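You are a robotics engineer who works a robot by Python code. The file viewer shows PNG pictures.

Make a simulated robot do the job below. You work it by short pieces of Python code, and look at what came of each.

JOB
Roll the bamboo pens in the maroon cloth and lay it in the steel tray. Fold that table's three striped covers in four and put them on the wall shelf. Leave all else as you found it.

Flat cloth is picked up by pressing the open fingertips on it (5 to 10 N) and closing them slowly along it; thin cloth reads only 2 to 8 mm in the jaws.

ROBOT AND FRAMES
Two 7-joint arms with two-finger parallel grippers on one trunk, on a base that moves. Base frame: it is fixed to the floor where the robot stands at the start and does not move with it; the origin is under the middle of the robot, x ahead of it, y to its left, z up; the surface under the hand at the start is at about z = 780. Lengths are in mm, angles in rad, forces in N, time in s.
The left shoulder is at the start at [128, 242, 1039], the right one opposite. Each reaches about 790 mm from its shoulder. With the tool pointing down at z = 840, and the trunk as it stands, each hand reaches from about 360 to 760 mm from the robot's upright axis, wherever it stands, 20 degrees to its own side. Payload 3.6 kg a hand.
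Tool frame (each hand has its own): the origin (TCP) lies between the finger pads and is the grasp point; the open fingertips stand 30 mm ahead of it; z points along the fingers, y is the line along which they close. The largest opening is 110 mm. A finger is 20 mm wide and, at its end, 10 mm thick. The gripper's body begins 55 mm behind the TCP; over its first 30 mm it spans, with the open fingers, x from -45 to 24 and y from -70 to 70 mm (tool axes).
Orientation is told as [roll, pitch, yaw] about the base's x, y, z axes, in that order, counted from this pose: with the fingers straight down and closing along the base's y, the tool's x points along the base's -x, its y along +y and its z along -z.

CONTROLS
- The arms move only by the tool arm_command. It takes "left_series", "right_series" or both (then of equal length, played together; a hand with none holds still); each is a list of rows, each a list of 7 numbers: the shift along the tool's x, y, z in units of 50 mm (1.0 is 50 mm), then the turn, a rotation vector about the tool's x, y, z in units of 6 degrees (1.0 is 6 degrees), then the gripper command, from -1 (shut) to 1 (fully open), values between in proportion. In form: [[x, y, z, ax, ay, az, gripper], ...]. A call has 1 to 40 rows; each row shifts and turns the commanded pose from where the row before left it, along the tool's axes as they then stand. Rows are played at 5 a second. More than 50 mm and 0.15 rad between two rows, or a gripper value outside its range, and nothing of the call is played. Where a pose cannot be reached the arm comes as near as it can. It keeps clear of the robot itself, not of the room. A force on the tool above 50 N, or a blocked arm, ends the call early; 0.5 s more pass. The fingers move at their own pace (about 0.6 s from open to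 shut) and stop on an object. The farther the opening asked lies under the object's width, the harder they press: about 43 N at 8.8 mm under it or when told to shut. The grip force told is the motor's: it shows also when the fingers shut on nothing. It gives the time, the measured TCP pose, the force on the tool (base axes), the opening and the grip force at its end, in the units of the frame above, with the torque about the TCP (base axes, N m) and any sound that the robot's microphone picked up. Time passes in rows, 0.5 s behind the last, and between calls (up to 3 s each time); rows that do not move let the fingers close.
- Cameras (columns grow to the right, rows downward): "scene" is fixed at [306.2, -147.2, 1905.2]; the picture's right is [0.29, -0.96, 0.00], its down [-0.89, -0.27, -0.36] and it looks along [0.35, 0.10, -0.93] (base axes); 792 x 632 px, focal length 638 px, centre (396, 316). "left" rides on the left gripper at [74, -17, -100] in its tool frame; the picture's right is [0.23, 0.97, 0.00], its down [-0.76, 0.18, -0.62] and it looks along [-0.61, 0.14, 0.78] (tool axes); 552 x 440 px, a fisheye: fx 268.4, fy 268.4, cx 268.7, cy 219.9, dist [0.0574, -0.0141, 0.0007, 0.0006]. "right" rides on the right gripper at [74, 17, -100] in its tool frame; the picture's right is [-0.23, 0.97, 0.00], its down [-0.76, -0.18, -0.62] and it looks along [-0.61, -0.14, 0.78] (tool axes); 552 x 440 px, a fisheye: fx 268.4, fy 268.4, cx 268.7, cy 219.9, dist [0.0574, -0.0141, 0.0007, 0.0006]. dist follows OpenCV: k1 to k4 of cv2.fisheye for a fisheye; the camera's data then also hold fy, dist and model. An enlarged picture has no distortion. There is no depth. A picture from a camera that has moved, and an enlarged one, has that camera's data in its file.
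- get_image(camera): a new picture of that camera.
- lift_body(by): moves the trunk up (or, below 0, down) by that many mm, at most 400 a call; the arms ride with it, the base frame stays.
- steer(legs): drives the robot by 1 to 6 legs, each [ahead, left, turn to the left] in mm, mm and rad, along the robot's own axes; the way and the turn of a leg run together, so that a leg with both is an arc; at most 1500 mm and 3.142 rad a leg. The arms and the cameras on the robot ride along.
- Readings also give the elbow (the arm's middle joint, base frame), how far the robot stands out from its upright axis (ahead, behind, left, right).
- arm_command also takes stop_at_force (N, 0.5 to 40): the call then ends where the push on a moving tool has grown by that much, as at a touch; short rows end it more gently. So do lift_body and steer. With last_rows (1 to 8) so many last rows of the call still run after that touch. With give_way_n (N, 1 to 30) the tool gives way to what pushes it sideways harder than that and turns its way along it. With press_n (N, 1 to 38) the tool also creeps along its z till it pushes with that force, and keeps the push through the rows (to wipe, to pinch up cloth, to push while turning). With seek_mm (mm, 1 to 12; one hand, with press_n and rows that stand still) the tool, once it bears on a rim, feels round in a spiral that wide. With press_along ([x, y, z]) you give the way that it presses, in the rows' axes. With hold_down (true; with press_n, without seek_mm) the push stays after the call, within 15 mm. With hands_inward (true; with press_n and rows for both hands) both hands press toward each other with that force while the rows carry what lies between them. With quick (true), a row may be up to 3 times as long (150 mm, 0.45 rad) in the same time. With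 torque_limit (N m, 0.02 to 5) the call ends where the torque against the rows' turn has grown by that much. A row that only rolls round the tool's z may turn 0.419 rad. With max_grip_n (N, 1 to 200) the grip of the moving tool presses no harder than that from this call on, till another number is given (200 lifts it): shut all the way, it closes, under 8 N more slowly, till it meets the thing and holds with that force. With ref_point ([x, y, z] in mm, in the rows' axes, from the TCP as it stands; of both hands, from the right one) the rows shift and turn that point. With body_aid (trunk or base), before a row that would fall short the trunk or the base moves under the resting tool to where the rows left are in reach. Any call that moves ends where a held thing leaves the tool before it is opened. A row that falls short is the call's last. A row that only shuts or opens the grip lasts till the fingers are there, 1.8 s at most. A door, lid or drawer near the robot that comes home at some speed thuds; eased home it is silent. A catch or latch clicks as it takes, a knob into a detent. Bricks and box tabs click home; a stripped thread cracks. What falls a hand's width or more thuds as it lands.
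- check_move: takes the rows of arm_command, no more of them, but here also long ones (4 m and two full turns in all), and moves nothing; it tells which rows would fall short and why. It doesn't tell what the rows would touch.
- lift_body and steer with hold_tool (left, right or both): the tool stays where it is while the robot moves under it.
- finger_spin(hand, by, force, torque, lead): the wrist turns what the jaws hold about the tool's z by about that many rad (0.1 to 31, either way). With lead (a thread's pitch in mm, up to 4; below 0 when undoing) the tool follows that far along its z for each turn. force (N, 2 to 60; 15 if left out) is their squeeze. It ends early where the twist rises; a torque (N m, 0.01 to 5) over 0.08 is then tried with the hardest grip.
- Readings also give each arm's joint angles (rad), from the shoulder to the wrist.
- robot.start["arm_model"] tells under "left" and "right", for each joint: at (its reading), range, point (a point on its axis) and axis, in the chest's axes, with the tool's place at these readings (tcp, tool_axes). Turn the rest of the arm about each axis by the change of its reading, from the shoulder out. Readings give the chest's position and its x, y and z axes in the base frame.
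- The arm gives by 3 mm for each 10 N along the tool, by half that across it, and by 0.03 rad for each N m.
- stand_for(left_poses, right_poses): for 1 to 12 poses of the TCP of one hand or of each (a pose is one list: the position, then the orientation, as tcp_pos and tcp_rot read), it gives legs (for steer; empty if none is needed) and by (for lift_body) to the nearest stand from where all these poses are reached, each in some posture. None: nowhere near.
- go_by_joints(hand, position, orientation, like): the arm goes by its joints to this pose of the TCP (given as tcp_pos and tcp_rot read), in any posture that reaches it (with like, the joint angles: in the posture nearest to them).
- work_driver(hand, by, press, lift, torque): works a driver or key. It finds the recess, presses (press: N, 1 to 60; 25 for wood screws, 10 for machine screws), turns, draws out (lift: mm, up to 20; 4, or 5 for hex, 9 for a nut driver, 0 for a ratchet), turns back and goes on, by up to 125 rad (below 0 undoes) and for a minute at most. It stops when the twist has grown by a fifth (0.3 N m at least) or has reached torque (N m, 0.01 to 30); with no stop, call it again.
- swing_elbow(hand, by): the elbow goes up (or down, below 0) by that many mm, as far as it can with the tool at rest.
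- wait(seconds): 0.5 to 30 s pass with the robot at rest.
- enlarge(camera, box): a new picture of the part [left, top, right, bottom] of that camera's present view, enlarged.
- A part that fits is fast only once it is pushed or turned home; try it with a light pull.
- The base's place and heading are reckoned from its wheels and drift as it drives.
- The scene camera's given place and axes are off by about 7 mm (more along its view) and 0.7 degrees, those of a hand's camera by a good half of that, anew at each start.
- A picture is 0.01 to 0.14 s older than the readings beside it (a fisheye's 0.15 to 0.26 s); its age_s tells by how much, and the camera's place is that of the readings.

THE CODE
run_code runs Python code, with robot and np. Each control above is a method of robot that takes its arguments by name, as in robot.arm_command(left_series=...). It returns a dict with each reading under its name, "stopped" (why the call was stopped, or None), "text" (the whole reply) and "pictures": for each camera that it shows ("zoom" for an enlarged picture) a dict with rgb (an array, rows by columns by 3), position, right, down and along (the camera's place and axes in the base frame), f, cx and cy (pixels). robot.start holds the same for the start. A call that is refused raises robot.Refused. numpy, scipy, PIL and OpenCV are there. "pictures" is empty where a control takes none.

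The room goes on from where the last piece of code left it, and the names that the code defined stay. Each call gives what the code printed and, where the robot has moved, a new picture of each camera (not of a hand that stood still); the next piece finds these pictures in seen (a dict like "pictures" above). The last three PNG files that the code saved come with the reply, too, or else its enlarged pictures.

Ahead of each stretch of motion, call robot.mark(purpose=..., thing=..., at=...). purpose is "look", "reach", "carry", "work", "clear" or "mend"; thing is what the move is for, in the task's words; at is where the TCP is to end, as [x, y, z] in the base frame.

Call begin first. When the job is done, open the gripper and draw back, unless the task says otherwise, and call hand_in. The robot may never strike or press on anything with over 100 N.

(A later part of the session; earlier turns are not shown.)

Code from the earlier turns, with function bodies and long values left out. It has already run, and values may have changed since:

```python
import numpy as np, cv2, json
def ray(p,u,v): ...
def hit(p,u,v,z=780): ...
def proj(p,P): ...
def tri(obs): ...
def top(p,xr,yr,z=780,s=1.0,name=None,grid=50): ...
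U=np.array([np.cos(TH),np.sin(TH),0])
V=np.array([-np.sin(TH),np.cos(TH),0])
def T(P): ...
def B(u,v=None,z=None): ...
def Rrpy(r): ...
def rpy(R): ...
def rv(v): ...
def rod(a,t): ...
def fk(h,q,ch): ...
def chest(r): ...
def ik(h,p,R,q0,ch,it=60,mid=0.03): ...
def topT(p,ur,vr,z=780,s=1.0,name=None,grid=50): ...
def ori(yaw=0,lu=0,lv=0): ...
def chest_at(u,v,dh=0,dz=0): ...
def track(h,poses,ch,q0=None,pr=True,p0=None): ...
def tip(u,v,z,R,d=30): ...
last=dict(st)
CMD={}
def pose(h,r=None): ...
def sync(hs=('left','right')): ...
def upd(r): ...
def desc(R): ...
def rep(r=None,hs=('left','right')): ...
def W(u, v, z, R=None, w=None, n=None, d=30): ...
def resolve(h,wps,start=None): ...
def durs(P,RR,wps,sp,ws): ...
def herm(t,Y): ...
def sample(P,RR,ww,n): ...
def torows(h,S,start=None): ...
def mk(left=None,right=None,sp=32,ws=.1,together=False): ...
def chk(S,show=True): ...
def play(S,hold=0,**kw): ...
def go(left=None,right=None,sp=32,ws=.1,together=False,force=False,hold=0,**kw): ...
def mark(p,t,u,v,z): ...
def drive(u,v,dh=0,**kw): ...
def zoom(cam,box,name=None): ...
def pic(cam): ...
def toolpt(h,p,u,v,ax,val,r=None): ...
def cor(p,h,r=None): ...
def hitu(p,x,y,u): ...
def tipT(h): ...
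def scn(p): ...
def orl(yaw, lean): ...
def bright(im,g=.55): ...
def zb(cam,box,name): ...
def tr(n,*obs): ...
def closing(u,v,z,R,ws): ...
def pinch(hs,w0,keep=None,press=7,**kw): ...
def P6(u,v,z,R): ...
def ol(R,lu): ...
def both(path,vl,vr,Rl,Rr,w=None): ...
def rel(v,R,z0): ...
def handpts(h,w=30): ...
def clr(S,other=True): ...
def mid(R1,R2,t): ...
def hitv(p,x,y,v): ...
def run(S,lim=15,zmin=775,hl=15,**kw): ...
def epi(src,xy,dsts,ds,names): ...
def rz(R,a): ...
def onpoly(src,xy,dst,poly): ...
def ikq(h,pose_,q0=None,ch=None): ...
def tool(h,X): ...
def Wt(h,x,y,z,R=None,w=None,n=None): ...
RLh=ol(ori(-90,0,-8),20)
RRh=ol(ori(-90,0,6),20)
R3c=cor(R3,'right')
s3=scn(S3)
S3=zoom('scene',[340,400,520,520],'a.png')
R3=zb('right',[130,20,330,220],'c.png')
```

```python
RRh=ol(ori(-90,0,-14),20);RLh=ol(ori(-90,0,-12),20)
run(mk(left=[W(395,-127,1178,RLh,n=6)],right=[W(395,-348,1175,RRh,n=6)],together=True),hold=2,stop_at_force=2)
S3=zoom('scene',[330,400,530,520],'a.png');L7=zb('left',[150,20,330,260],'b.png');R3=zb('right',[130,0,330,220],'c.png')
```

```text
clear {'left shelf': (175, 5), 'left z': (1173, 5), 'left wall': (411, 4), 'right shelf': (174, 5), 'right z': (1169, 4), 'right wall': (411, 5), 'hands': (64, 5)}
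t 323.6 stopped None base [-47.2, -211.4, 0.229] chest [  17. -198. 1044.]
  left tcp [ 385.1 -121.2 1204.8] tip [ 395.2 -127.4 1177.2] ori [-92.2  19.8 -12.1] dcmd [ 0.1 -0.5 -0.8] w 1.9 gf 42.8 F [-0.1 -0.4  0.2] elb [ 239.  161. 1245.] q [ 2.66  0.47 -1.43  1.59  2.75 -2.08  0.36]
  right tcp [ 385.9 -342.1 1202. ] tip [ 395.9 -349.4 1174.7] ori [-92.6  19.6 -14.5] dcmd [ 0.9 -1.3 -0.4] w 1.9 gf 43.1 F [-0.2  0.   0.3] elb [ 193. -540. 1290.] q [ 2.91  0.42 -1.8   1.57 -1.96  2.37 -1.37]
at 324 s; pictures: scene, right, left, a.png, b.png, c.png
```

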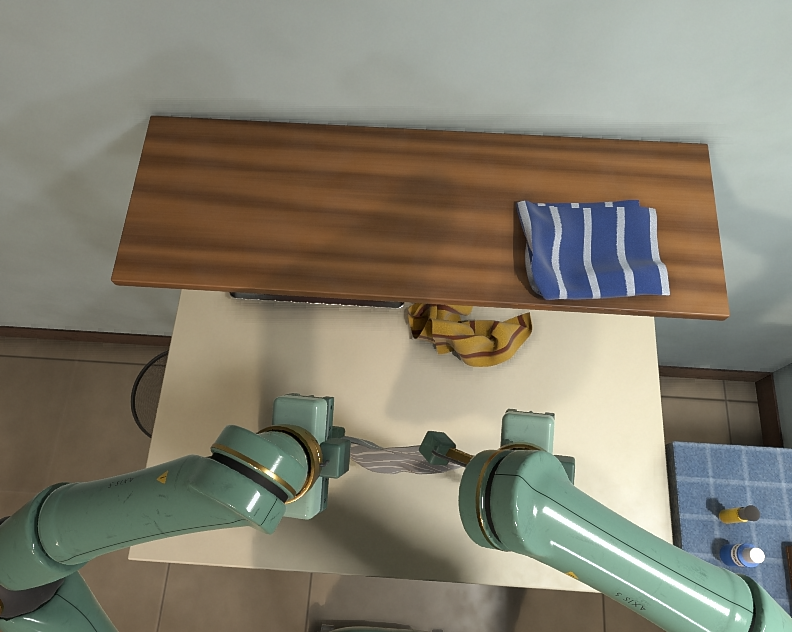

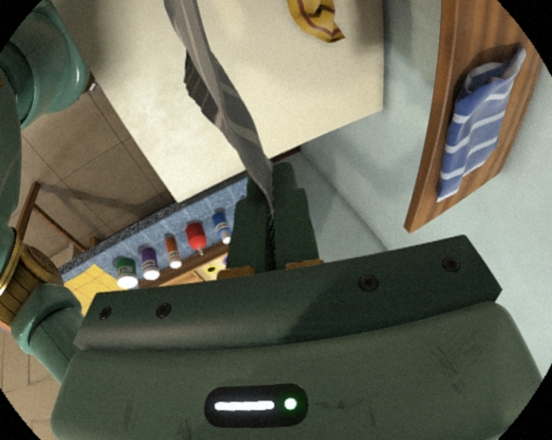

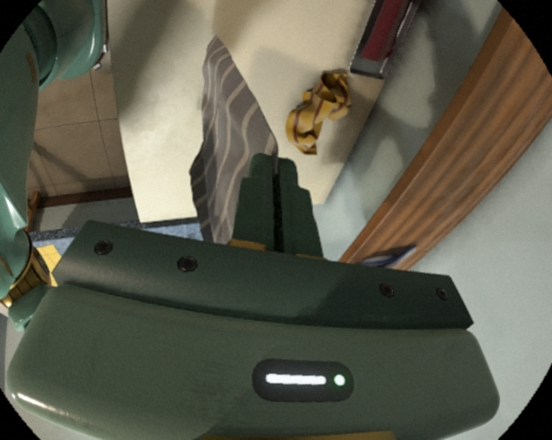

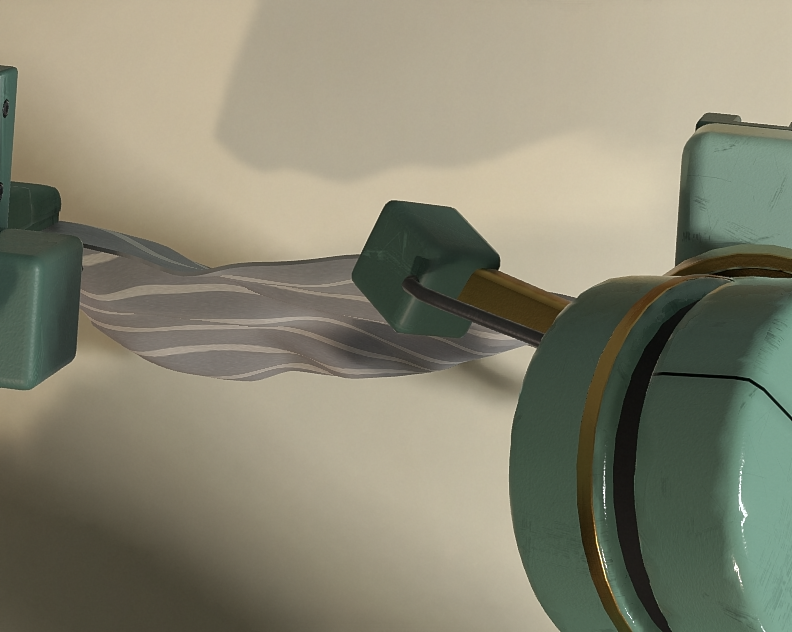

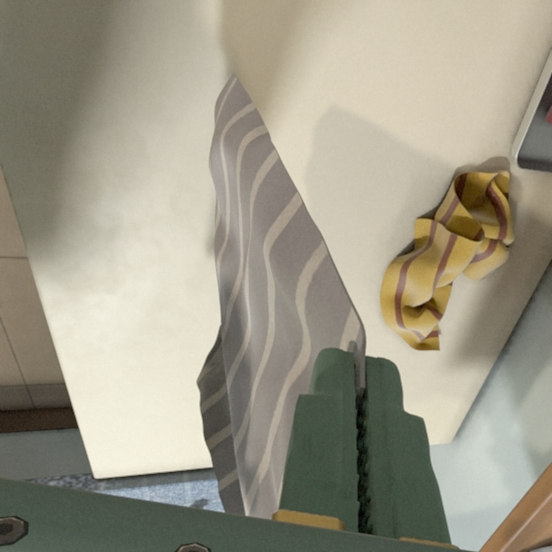

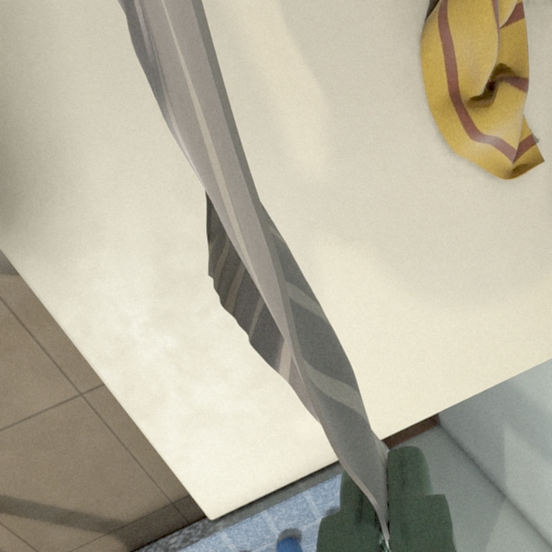

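```python
l7=cor(L7,'left');r3=cor(R3,'right')
o=np.array(l7['position']);d=ray(l7,234,74)
for z in (800,820,840,860,880): print(T(hit(l7,234,74,z=z)).round(), T(hit(r3,209,272,z=z)).round(),T(hit(l7,198,382,z=z)).round())
tr('A',(l7,198,382),(r3,209,272))
L9=zb('left',[180,20,280,140],'a.png');R9=zb('right',[160,30,280,150],'b.png')
```

```text
[ 421. -150.  800.] [ 378. -396.  800.] [ 392. -464.  800.]
[ 417. -145.  820.] [ 377. -389.  820.] [ 390. -446.  820.]
[ 414. -140.  840.] [ 377. -383.  840.] [ 387. -428.  840.]
[ 410. -135.  860.] [ 377. -377.  860.] [ 385. -410.  860.]
[ 407. -130.  880.] [ 377. -370.  880.] [ 383. -392.  880.]
A [ 377.5 -357.9  918. ] [1.1 1.1]
at 324 s; pictures: a.png, b.png
```

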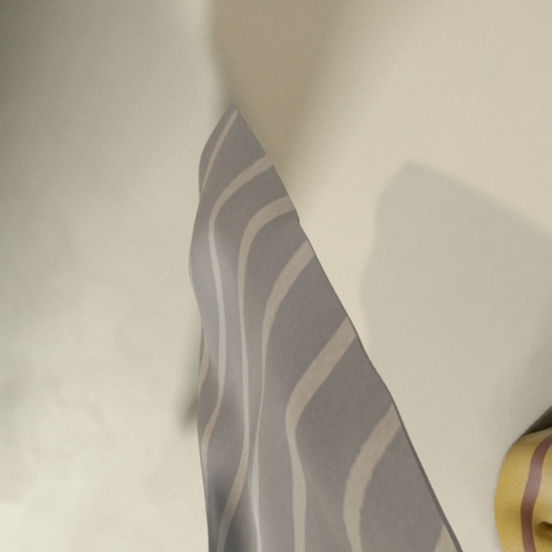

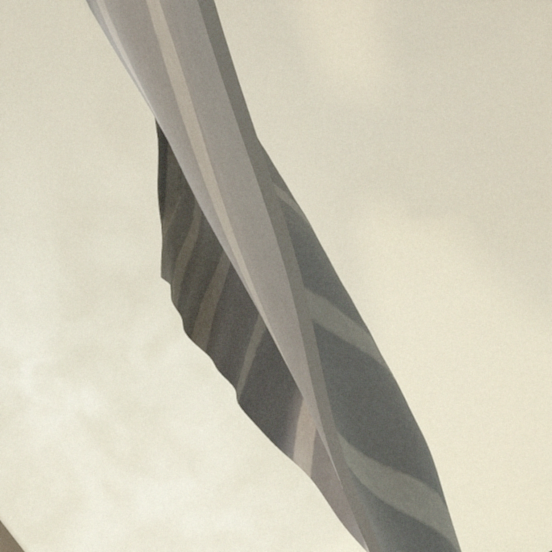

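```python
mark('work','grey striped cover',540,-238,920)
Rl0=ori(-90,0,-12);Rr0=ori(-90,0,-13)
path=[(322,1125,20),(340,1082,20),(445,988,21),(552,895,23)]
A=dict(left=[W(u,-126,z+3,ol(Rl0,l)) for u,z,l in path],right=[W(u,-349,z-1,ol(Rr0,l)) for u,z,l in path])
for h in A:
    for i,n in enumerate((5,3,7,7)): A[h][i]['n']=n
S=mk(**A,together=True);clr(S);chk(S)
for h in S: track(h,[(s[0],s[1]) for s in S[h][4::5]+[S[h][-1]]],chest(last),last[h+'_joint angles'])
```

```text
clear {'left shelf': (61, 21), 'left z': (892, 21), 'left wall': (259, 21), 'right shelf': (63, 21), 'right z': (888, 21), 'right wall': (259, 21), 'hands': (65, 0)}
check 22 rows: every row is in reach
left [ 312. -120. 1156.] q [ 2.68  0.59 -1.4   1.97  2.74 -1.93  0.52] err 0 0.00 w0 elb [ 224.  193. 1239.] wr [ 248.  -80. 1330.]
left [ 353. -120. 1085.] q [ 2.48  0.61 -1.44  2.06  2.47 -1.82  0.49] err 0 0.00 w0 elb [ 258.  200. 1195.] wr [ 289.  -80. 1260.]
left [ 434. -120. 1018.] q [ 2.23  0.59 -1.47  1.95  2.18 -1.75  0.32] err 0 0.00 w0 elb [ 293.  194. 1136.] wr [ 368.  -80. 1192.]
left [ 526. -120.  938.] q [ 1.98  0.52 -1.48  1.69  1.88 -1.62  0.07] err 0 0.00 w0 elb [ 320.  173. 1069.] wr [ 454.  -80. 1110.]
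left [ 541. -120.  925.] q [ 1.94  0.5  -1.47  1.63  1.83 -1.59  0.02] err 0 0.00 w0 elb [ 323.  167. 1059.] wr [ 468.  -80. 1096.]
right [ 312. -342. 1151.] q [ 2.9   0.55 -1.68  1.96 -1.82  2.29 -1.03] err 0 0.00 w0 elb [ 185. -578. 1277.] wr [ 249. -299. 1325.]
right [ 353. -342. 1081.] q [ 2.87  0.53 -1.88  2.05 -1.74  1.94 -0.82] err 0 0.00 w0 elb [ 200. -574. 1269.] wr [ 289. -299. 1255.]
right [ 435. -342. 1014.] q [ 2.76  0.43 -2.12  1.93 -1.76  1.63 -0.75] err 0 0.00 w0 elb [ 235. -548. 1255.] wr [ 368. -300. 1187.]
right [ 526. -342.  934.] q [ 2.51  0.32 -2.23  1.67 -1.86  1.42 -0.73] err 0 0.00 w0 elb [ 291. -517. 1203.] wr [ 454. -300. 1105.]
right [ 541. -342.  921.] q [ 2.47  0.31 -2.24  1.61 -1.87  1.39 -0.74] err 0 0.00 w0 elb [ 299. -511. 1192.] wr [ 468. -300. 1091.]
at 324 s; pictures: scene
```

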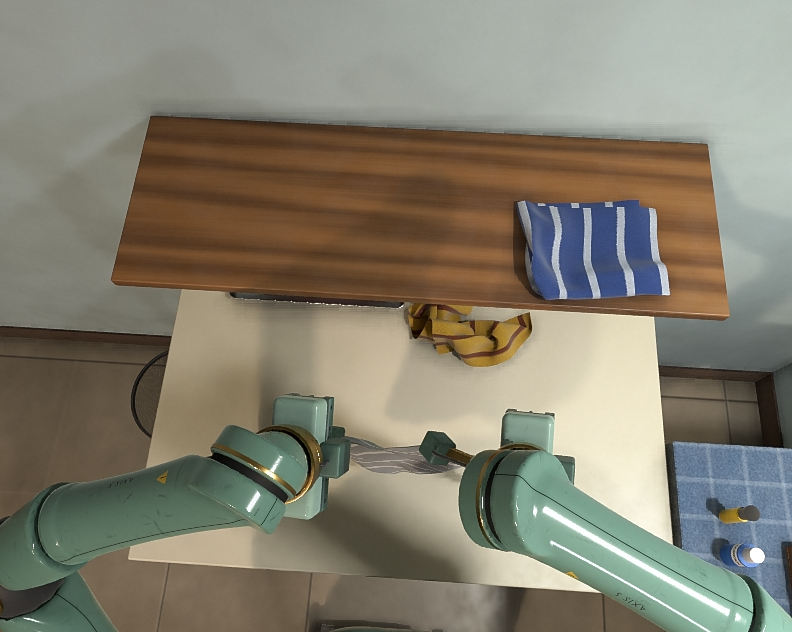

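```python
run(S,hold=1)
S3=zoom('scene',[290,340,590,580],'a.png');L7=zb('left',[60,0,400,280],'b.png');R3=zb('right',[60,0,400,280],'c.png')
```

```text
clear {'left shelf': (61, 21), 'left z': (892, 21), 'left wall': (259, 21), 'right shelf': (63, 21), 'right z': (888, 21), 'right wall': (259, 21), 'hands': (65, 0)}
t 329.1 stopped None base [-47.2, -211.4, 0.229] chest [  18. -198. 1044.]
  left tcp [ 540.7 -120.2  924.6] tip [ 552.1 -126.4  897.6] ori [-92.6  22.6 -12.2] dcmd [ 0.2 -0.5 -0.4] w 1.9 gf 43.3 F [-0.3 -0.   0.1] elb [ 323.  167. 1061.] q [ 1.95  0.5  -1.48  1.64  1.84 -1.59  0.02]
  right tcp [ 541.8 -343.5  920.2] tip [ 553.2 -350.1  893.2] ori [-92.5  22.4 -13.1] dcmd [ 1.2 -1.2 -0.7] w 1.9 gf 43.3 F [-0.4  0.1  0.4] elb [ 318. -547. 1125.] q [ 2.2   0.44 -1.85  1.61 -2.29  1.78 -0.91]
at 329 s; pictures: scene, right, left, a.png, b.png, c.png
```

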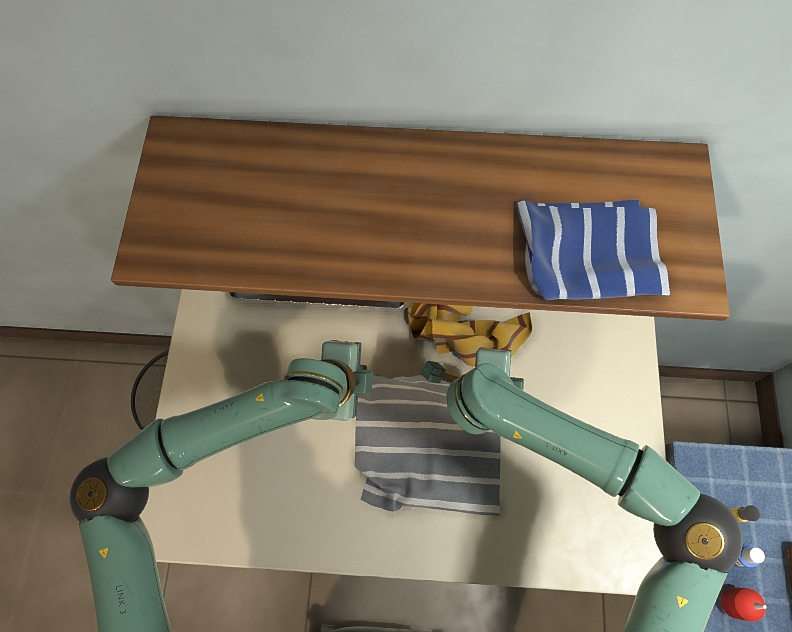

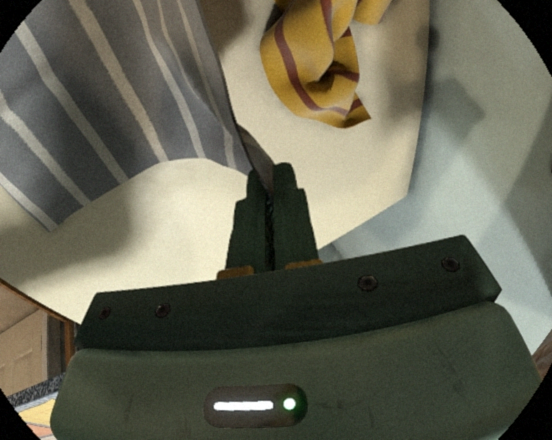

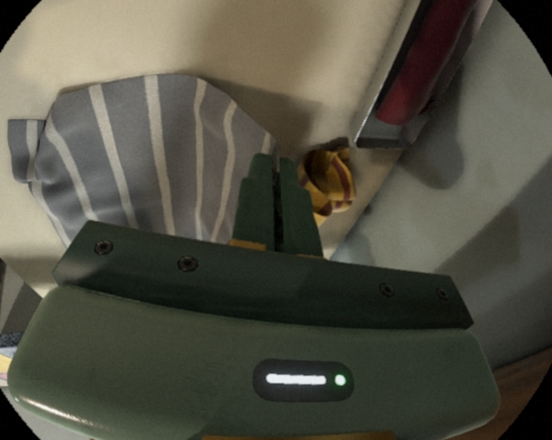

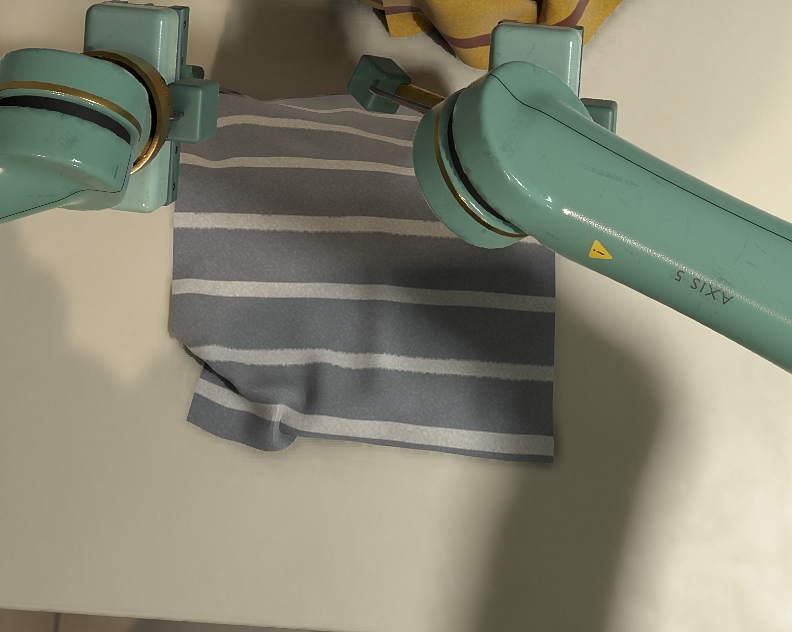

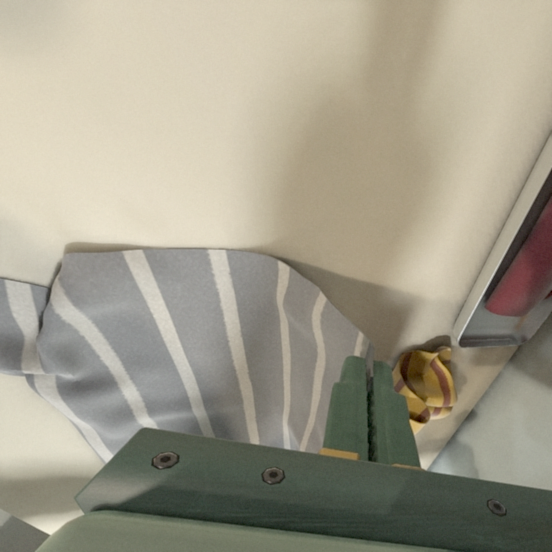

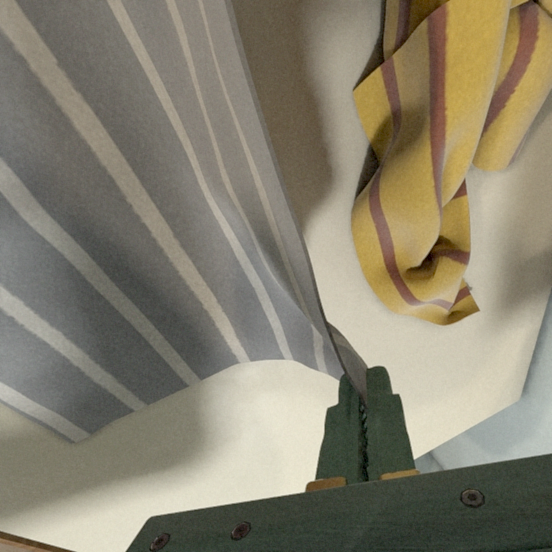

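```python
S3=zoom('scene',[340,400,520,540]);s3=scn(S3);s3['position']=s3['position']+6.6*U-6*V
topT(s3,(290,520),(-400,-80),z=782,s=2.6,name='a.png',grid=25)
L9=zb('left',[0,80,120,220],'b.png');R9=zb('right',[0,150,120,260],'c.png')
print(T(hit(cor(L7,'left'),66,254,z=783)),T(hit(cor(R3,'right'),78,443,z=779)))
```

```text
[ 411.98 -125.34  783.  ] [ 354.49 -371.38  779.  ]
at 329 s; pictures: a.png, b.png, c.png
```

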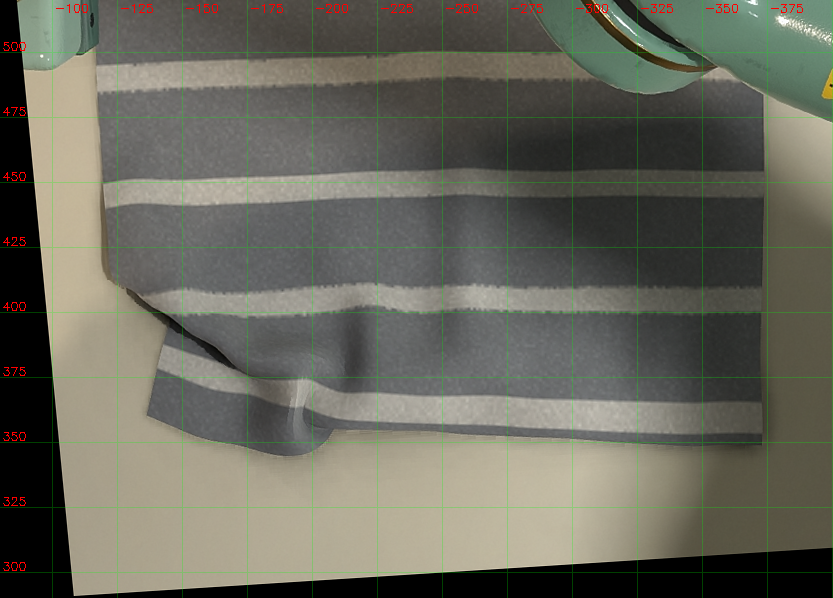

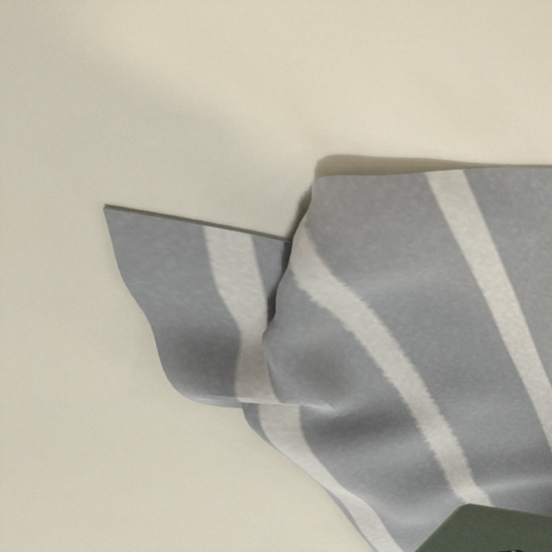

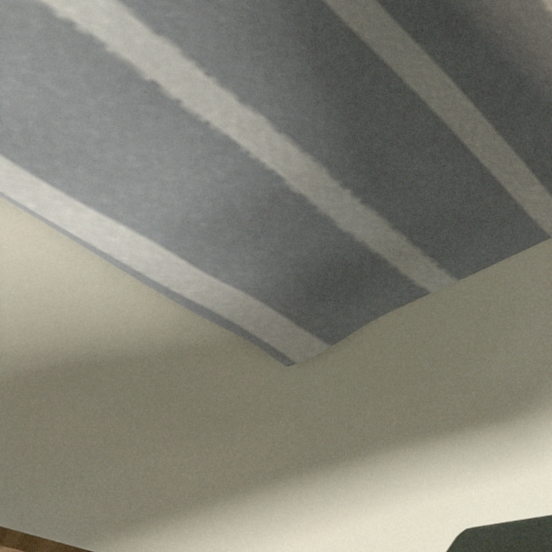

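```python
mark('mend','grey striped cover',305,-238,1135)
def lay(path,ns,vl=-126,vr=-349,w=None):
    A=dict(left=[W(u,vl,z+3,ol(Rl0,l),n=n,w=w) for (u,z,l),n in zip(path,ns)],right=[W(u,vr,z-1,ol(Rr0,l),n=n,w=w) for (u,z,l),n in zip(path,ns)])
    return mk(**A,together=True)
run(lay([(470,985,21),(385,1080,19),(315,1112,16)],(5,5,6),vl=-125,vr=-350),hold=3)
S3=zoom('scene',[290,400,590,600],'a.png');L7=zb('left',[150,0,330,260],'b.png');R3=zb('right',[130,0,330,220],'c.png')
```

```text
clear {'left shelf': (60, 1), 'left z': (899, 0), 'left wall': (265, 0), 'right shelf': (62, 1), 'right z': (894, 0), 'right wall': (265, 0), 'hands': (69, 0)}
t 333.0 stopped None base [-47.2, -211.3, 0.229] chest [  16. -198. 1046.]
  left tcp [ 306.8 -119.1 1142.5] tip [ 315.  -125.2 1114.3] ori [-91.6  16.1 -11.9] dcmd [-0.1 -0.3 -0.7] w 1.9 gf 42.8 F [ 0.  -0.3  0.3] elb [ 227.  195. 1237.] q [ 2.66  0.59 -1.42  1.99  2.77 -1.91  0.53]
  right tcp [ 307.3 -343.3 1138.8] tip [ 315.5 -350.2 1110.7] ori [-91.6  15.8 -13.4] dcmd [ 0.4 -0.1 -0.3] w 1.9 gf 42.8 F [-0.3  0.3  0.2] elb [ 203. -581. 1264.] q [ 2.81  0.56 -1.61  1.98 -1.87  2.37 -1.04]
at 334 s; pictures: scene, right, left, a.png, b.png, c.png
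```

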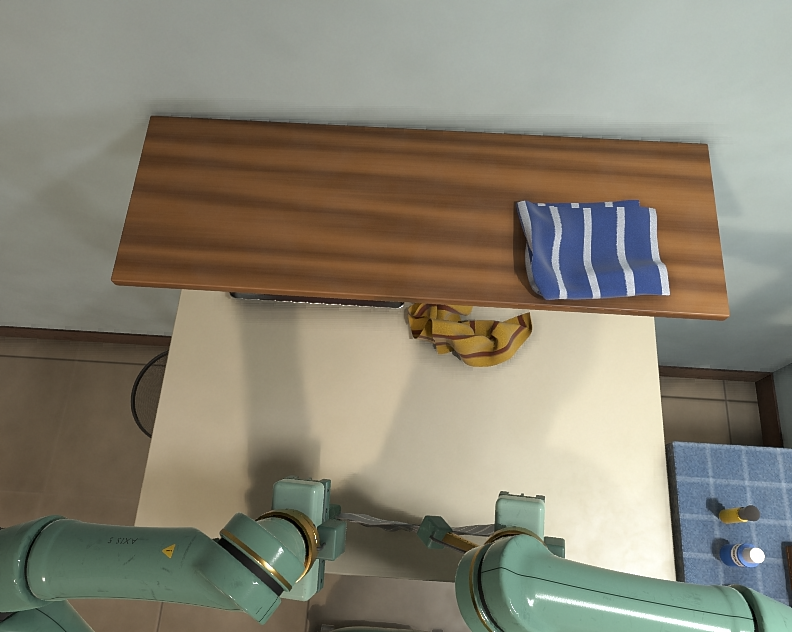

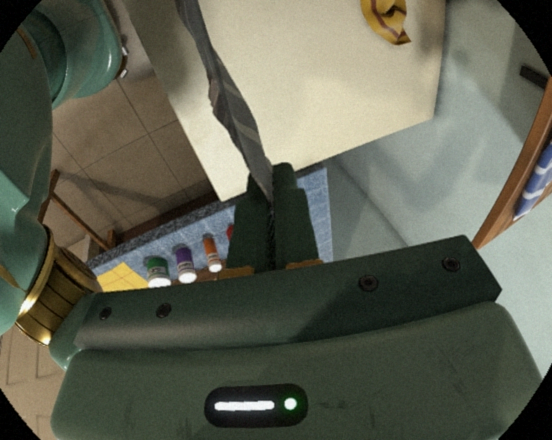

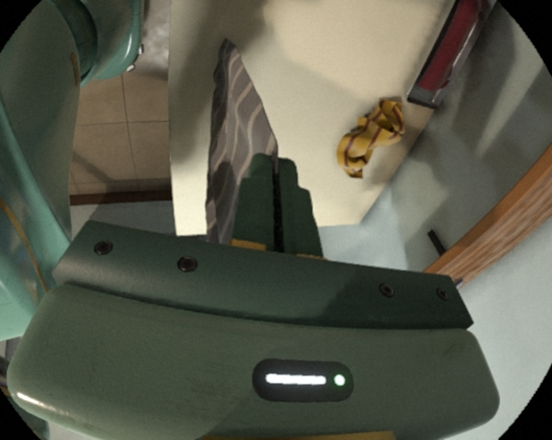

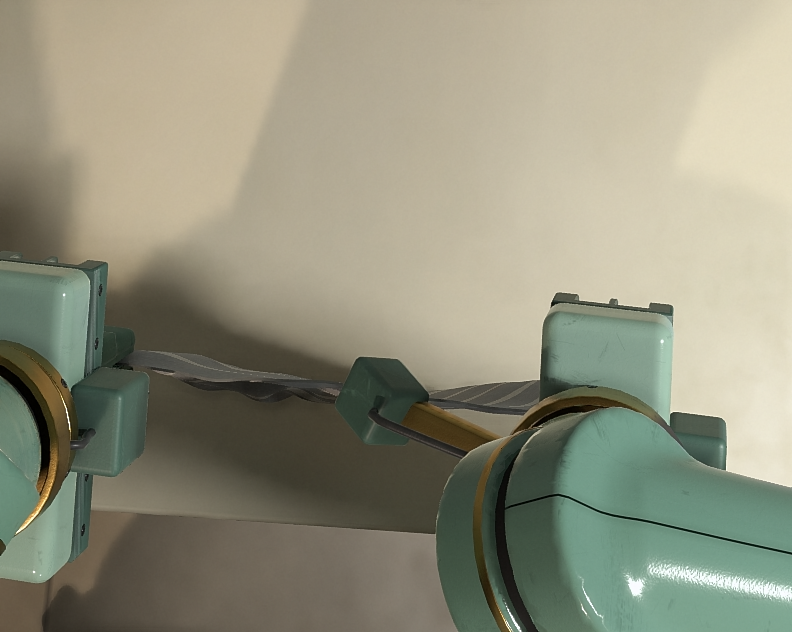

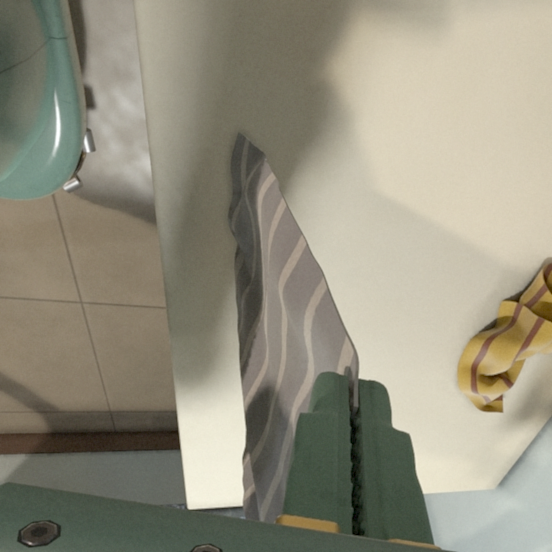

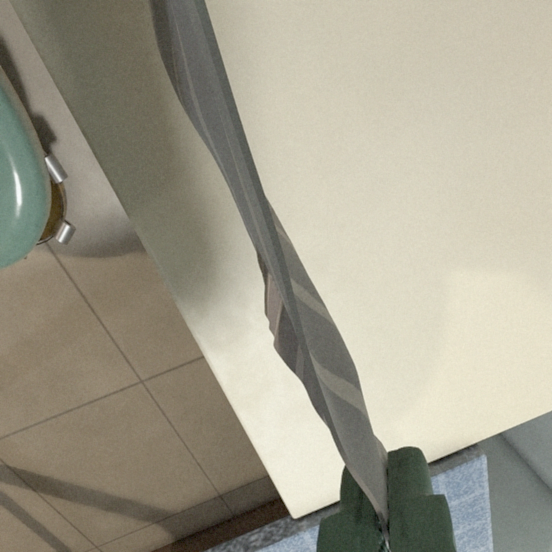

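```python
L9=zb('left',[195,20,265,110],'a.png');R9=zb('right',[180,50,250,130],'b.png')
l7=cor(L7,'left')
for z in (783,795,810): print(T(hit(l7,241,132,z=z)).round())
```

```text
[ 309. -137.  783.]
[ 308. -134.  795.]
[ 307. -130.  810.]
at 335 s; pictures: a.png, b.png
```

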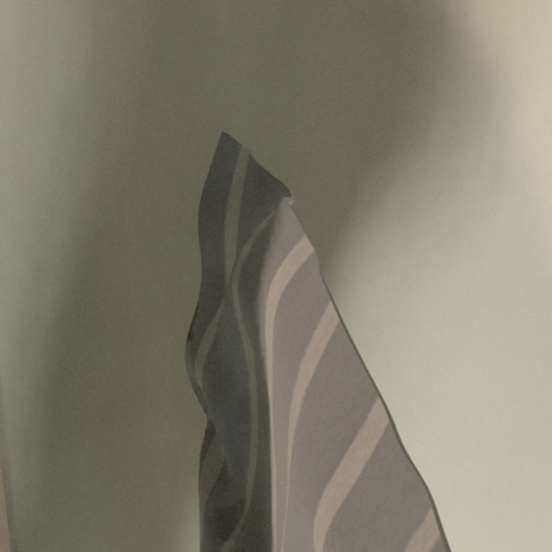

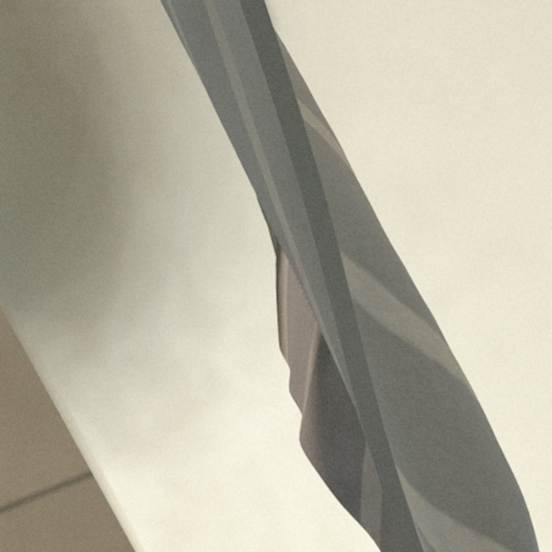

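```python
mark('work','grey striped cover',545,-238,935)
run(lay([(335,1094,16),(372,1079,17),(415,1058,18),(470,1010,20),(556,908,23)],(3,3,3,4,6),vl=-125,vr=-350),hold=1)
S3=zoom('scene',[340,380,520,540]);s3=scn(S3);s3['position']=s3['position']+6.6*U-6*V
topT(s3,(290,540),(-400,-80),z=782,s=2.6,name='a.png',grid=25)
L7=zb('left',[0,40,260,280],'b.png');R3=zb('right',[0,40,260,280],'c.png')
```

```text
clear {'left shelf': (46, 16), 'left z': (905, 18), 'left wall': (255, 18), 'right shelf': (49, 16), 'right z': (901, 18), 'right wall': (255, 18), 'hands': (70, 0)}
t 338.8 stopped None base [-47.2, -211.4, 0.229] chest [  18. -198. 1043.]
  left tcp [ 545.4 -118.5  936.9] tip [ 556.7 -124.9  909.8] ori [-92.7  22.2 -12.6] dcmd [ 0.9  0.2 -1.1] w 1.9 gf 43.1 F [0.  0.  0.4] elb [ 323.  165. 1064.] q [ 1.96  0.49 -1.46  1.6   1.87 -1.61 -0.  ]
  right tcp [ 545.5 -343.3  932.9] tip [ 556.9 -350.1  906. ] ori [-92.5  22.6 -13.4] dcmd [ 0.9 -0.  -1. ] w 1.9 gf 43.3 F [-0.3  0.4  0. ] elb [ 317. -543. 1131.] q [ 2.23  0.43 -1.84  1.59 -2.28  1.8  -0.94]
at 339 s; pictures: scene, right, left, a.png, b.png, c.png
```

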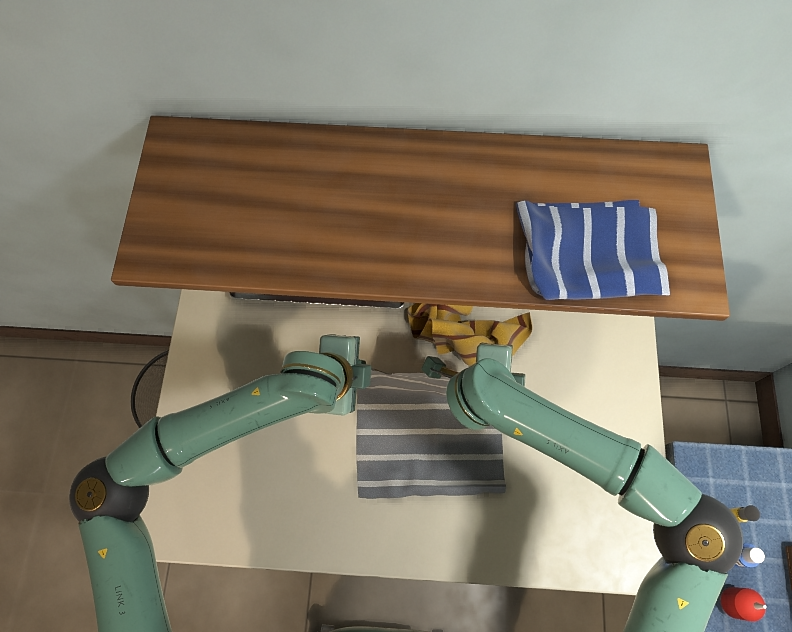

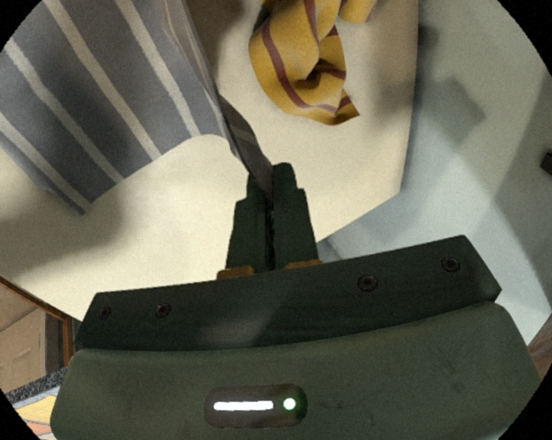

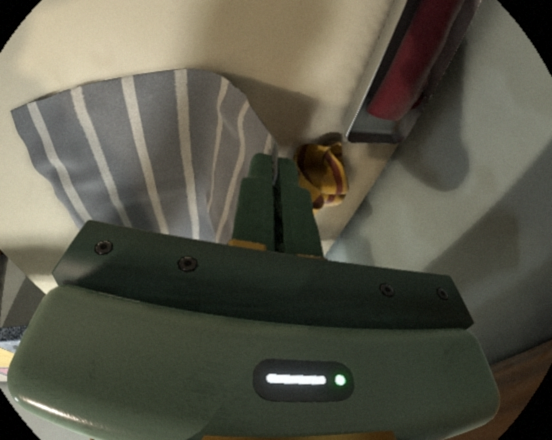

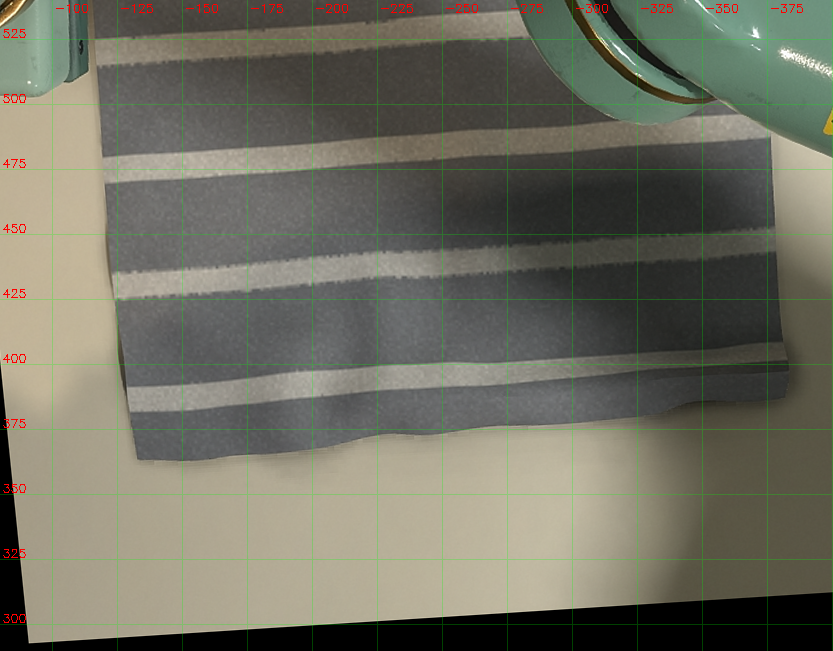

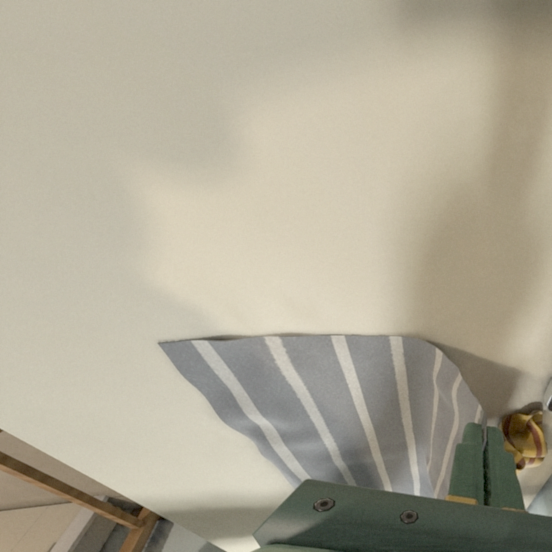

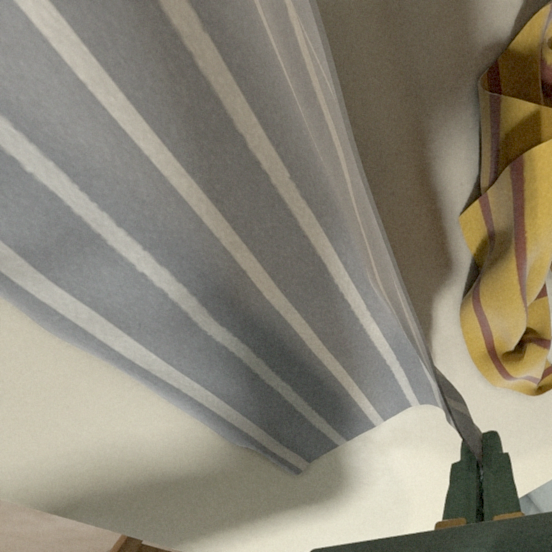

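```python
mark('work','grey striped cover',380,-258,820)
def fold_path(L0,R0_,L1,R1,prof,ns,yaw):
    A=dict(left=[],right=[])
    for (f,z,l),n in zip(prof,ns):
        for h,a,b,R,dz in (('left',L0,L1,Rl0,3),('right',R0_,R1,Rr0,-1)):
            q=np.array(a)*(1-f)+np.array(b)*f
            A[h].append(W(q[0],q[1],z+dz,rz(ol(R,l),yaw*min(1,f*2)),n=n))
    return mk(**A,together=True)
S=fold_path((556,-125),(556,-350),(391,-148),(410,-372),[(.24,908,27),(.5,882,33),(.74,846,39),(.92,813,43),(1,799,44)],(3,3,3,3,2),4.5)
clr(S);chk(S)
for h in S: track(h,[(s[0],s[1]) for s in [S[h][-1]]],chest(last),last[h+'_joint angles'])
run(S,hold=1)
S3=zoom('scene',[330,370,530,530]);s3=scn(S3);s3['position']=s3['position']+6.6*U-6*V
topT(s3,(320,570),(-410,-90),z=786,s=2.6,name='a.png',grid=25)
L7=zb('left',[130,20,430,280],'b.png');R3=zb('right',[130,20,430,280],'c.png')
```

```text
clear {'left shelf': (57, 0), 'left z': (794, 13), 'left wall': (264, 0), 'right shelf': (60, 0), 'right z': (789, 13), 'right wall': (263, 0), 'hands': (70, 0)}
check 14 rows: every row is in reach
left [ 370. -143.  823.] q [ 1.78  0.46 -1.82  2.41  1.16 -1.98  1.08] err 0 0.00 w0 elb [ 326.  158. 1000.] wr [ 238. -114.  957.]
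right [ 389. -367.  819.] q [ 2.45  0.25 -2.52  2.45 -2.84  1.54  0.38] err 0 0.00 w0 elb [ 307. -500. 1184.] wr [ 258. -334.  952.]
clear {'left shelf': (57, 0), 'left z': (794, 13), 'left wall': (264, 0), 'right shelf': (60, 0), 'right z': (789, 13), 'right wall': (263, 0), 'hands': (70, 0)}
t 342.8 stopped None base [-47.2, -211.4, 0.229] chest [  19. -198. 1042.]
  left tcp [ 370.6 -142.9  822.6] tip [ 391.4 -147.6  801.4] ori [-90.4  44.   -9.8] dcmd [ 0.5  0.4 -0.5] w 1.9 gf 43.1 F [ 0.2 -0.3  0.2] elb [ 327.  157. 1005.] q [ 1.8   0.46 -1.83  2.42  1.17 -1.97  1.09]
  right tcp [ 390.2 -367.7  818.6] tip [ 410.9 -372.8  797.5] ori [-90.8  44.1 -10.8] dcmd [ 1.  -0.8 -0.4] w 1.9 gf 42.8 F [-0.2  0.1  0. ] elb [ 308. -508. 1179.] q [ 2.45  0.28 -2.51  2.46 -2.85  1.56  0.35]
at 343 s; pictures: scene, right, left, a.png, b.png, c.png
```

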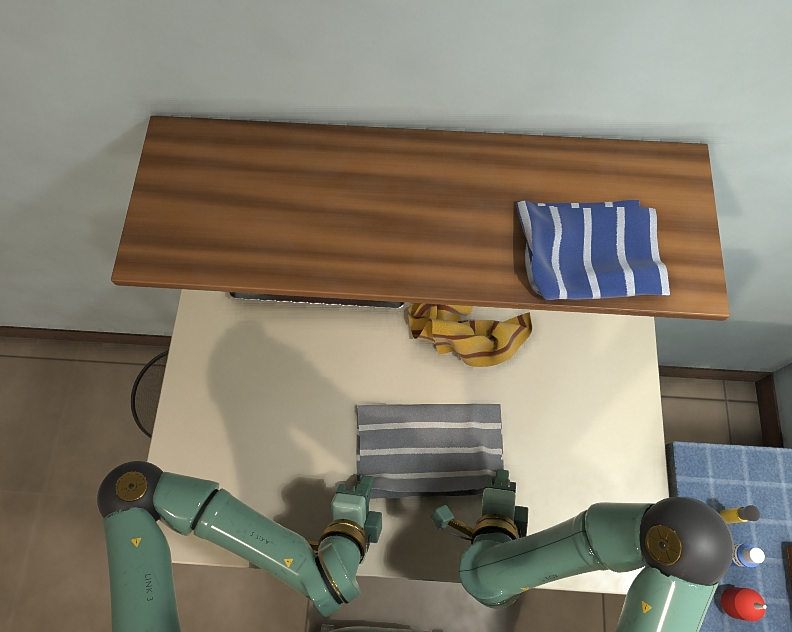

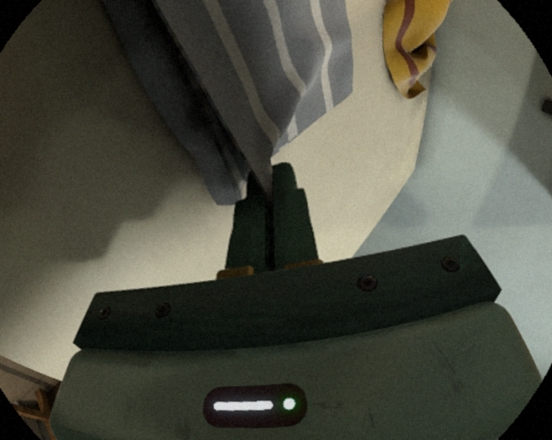

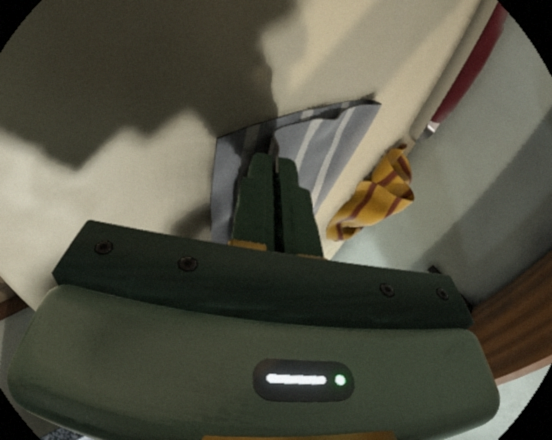

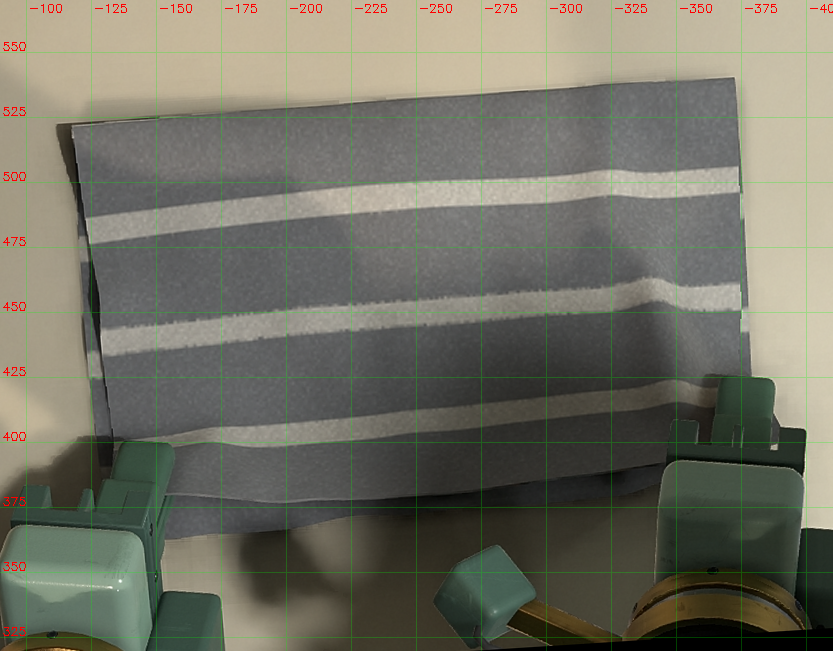

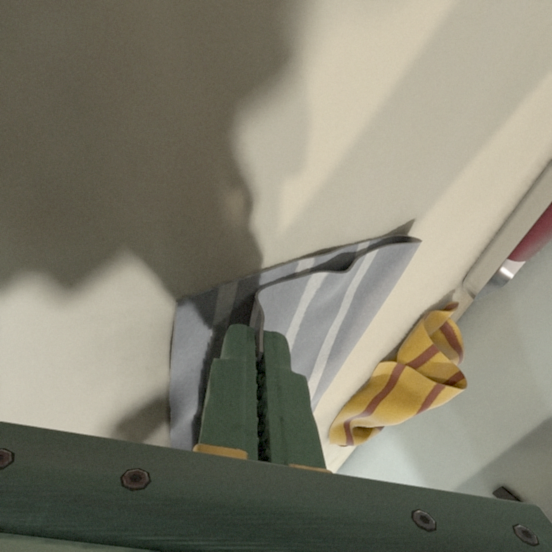

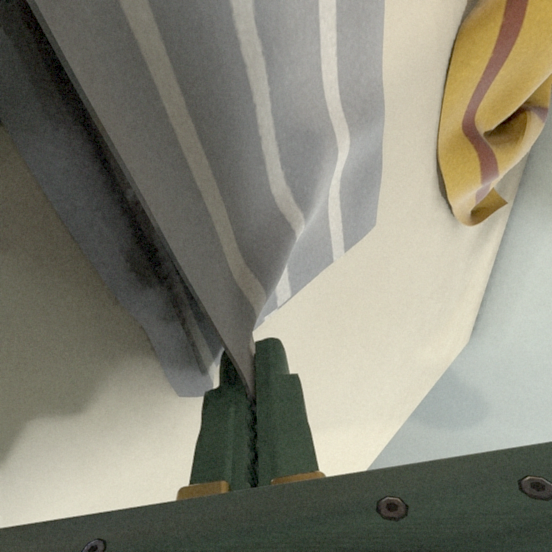

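```python
mark('clear','grey striped cover',345,-258,870)
Rl=CMD['left'][1];Rr=CMD['right'][1]
wl=[W(390,-146,803,Rl,w=10,n=1),W(389,-145,805,Rl,w=16,n=2),W(367,-120,808,Rl,n=3),W(375,-115,860,rz(ol(Rl0,30),25),w=30,n=4)]
wr=[W(409,-372,799,Rr,w=10,n=1),W(408,-372,801,Rr,w=16,n=2),W(392,-399,804,Rr,n=3),W(415,-405,860,rz(ol(ori(-90,0,-3),27),25),w=30,n=4)]
run(mk(left=wl,right=wr,together=True),hold=0)
S3=zoom('scene',[330,370,530,530]);s3=scn(S3);s3['position']=s3['position']+6.6*U-6*V
topT(s3,(320,570),(-410,-90),z=783,s=2.6,name='a.png',grid=25)
L7=zb('left',[130,20,430,280],'b.png');R3=zb('right',[130,0,430,260],'c.png')
```

```text
clear {'left shelf': (244, 11), 'left z': (790, 1), 'left wall': (433, 1), 'right shelf': (194, 11), 'right z': (786, 1), 'right wall': (397, 11), 'hands': (72, 0)}
check 12 rows: left hand would fall short: row 6 (row 6: joint 4 at its end (1 is at the shoulder); short by 10.0 mm and 0.0 rad; another posture of the arm reaches the last pose; with body_aid the robot looks for a place from which the rows are in reach)
right hand would fall short: row 5, 6 (row 5: joint 3, 4, 5 at its end (1 is at the shoulder); short by 7.0 mm and 0.0 rad; another posture of the arm reaches the last pose; with body_aid the robot looks for a place from which the rows are in reach)
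Traceback (most recent call last):
  File "code162", line 5, in <module>
    run(mk(left=wl,right=wr,together=True),hold=0)
    ~~~^^^^^^^^^^^^^^^^^^^^^^^^^^^^^^^^^^^^^^^^^^^
  File "code119", line 5, in run
    if not chk(S,False): chk(S);raise RuntimeError('not in reach')
                                ^^^^^^^^^^^^^^^^^^^^^^^^^^^^^^^^^^
RuntimeError: not in reach
at 343 s; pictures: scene
```

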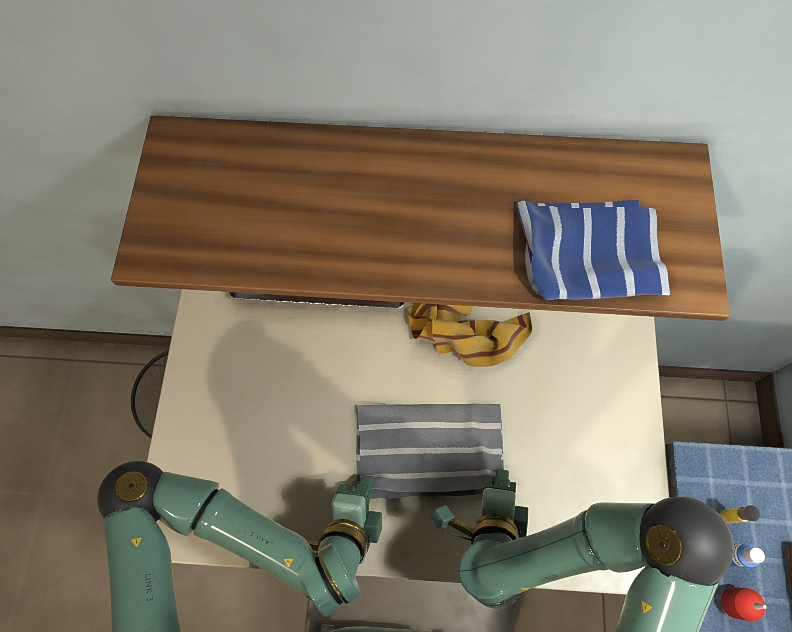

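```python
Rl2=rz(ol(ori(-90,0,-17),42),4.5);Rr2=rz(ol(ori(-90,0,-3),42),4.5)
wl=[W(390,-146,803,Rl,w=10,n=1),W(390,-145,805,Rl,w=16,n=2),W(380,-112,808,Rl2,n=3),W(380,-115,860,rz(ol(Rl0,28),25),w=30,n=4)]
wr=[W(410,-372,799,Rr,w=10,n=1),W(410,-373,801,Rr,w=16,n=2),W(404,-407,804,Rr2,n=3),W(425,-405,860,rz(ol(ori(-90,0,3),24),25),w=30,n=4)]
run(mk(left=wl,right=wr,together=True),hold=0)
S3=zoom('scene',[330,370,530,530]);s3=scn(S3);s3['position']=s3['position']+6.6*U-6*V
topT(s3,(320,570),(-410,-90),z=783,s=2.6,name='a.png',grid=25)
L7=zb('left',[130,20,430,280],'b.png');R3=zb('right',[130,0,430,260],'c.png')
```

```text
clear {'left shelf': (236, 10), 'left z': (790, 1), 'left wall': (432, 1), 'right shelf': (174, 10), 'right z': (786, 1), 'right wall': (380, 10), 'hands': (72, 0)}
check 11 rows: left hand would fall short: row 6 (row 6: joint 4 at its end (1 is at the shoulder); short by 9.0 mm and 0.035 rad; another posture of the arm reaches the last pose; with body_aid the robot looks for a place from which the rows are in reach)
right hand would fall short: row 5, 6 (row 5: joint 3, 4, 5 at its end (1 is at the shoulder); short by 20.0 mm and 0.07 rad; another posture of the arm reaches the last pose; with body_aid the robot looks for a place from which the rows are in reach)
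Traceback (most recent call last):
  File "code163", line 4, in <module>
    run(mk(left=wl,right=wr,together=True),hold=0)
    ~~~^^^^^^^^^^^^^^^^^^^^^^^^^^^^^^^^^^^^^^^^^^^
  File "code119", line 5, in run
    if not chk(S,False): chk(S);raise RuntimeError('not in reach')
                                ^^^^^^^^^^^^^^^^^^^^^^^^^^^^^^^^^^
RuntimeError: not in reach
at 343 s; pictures: scene
```

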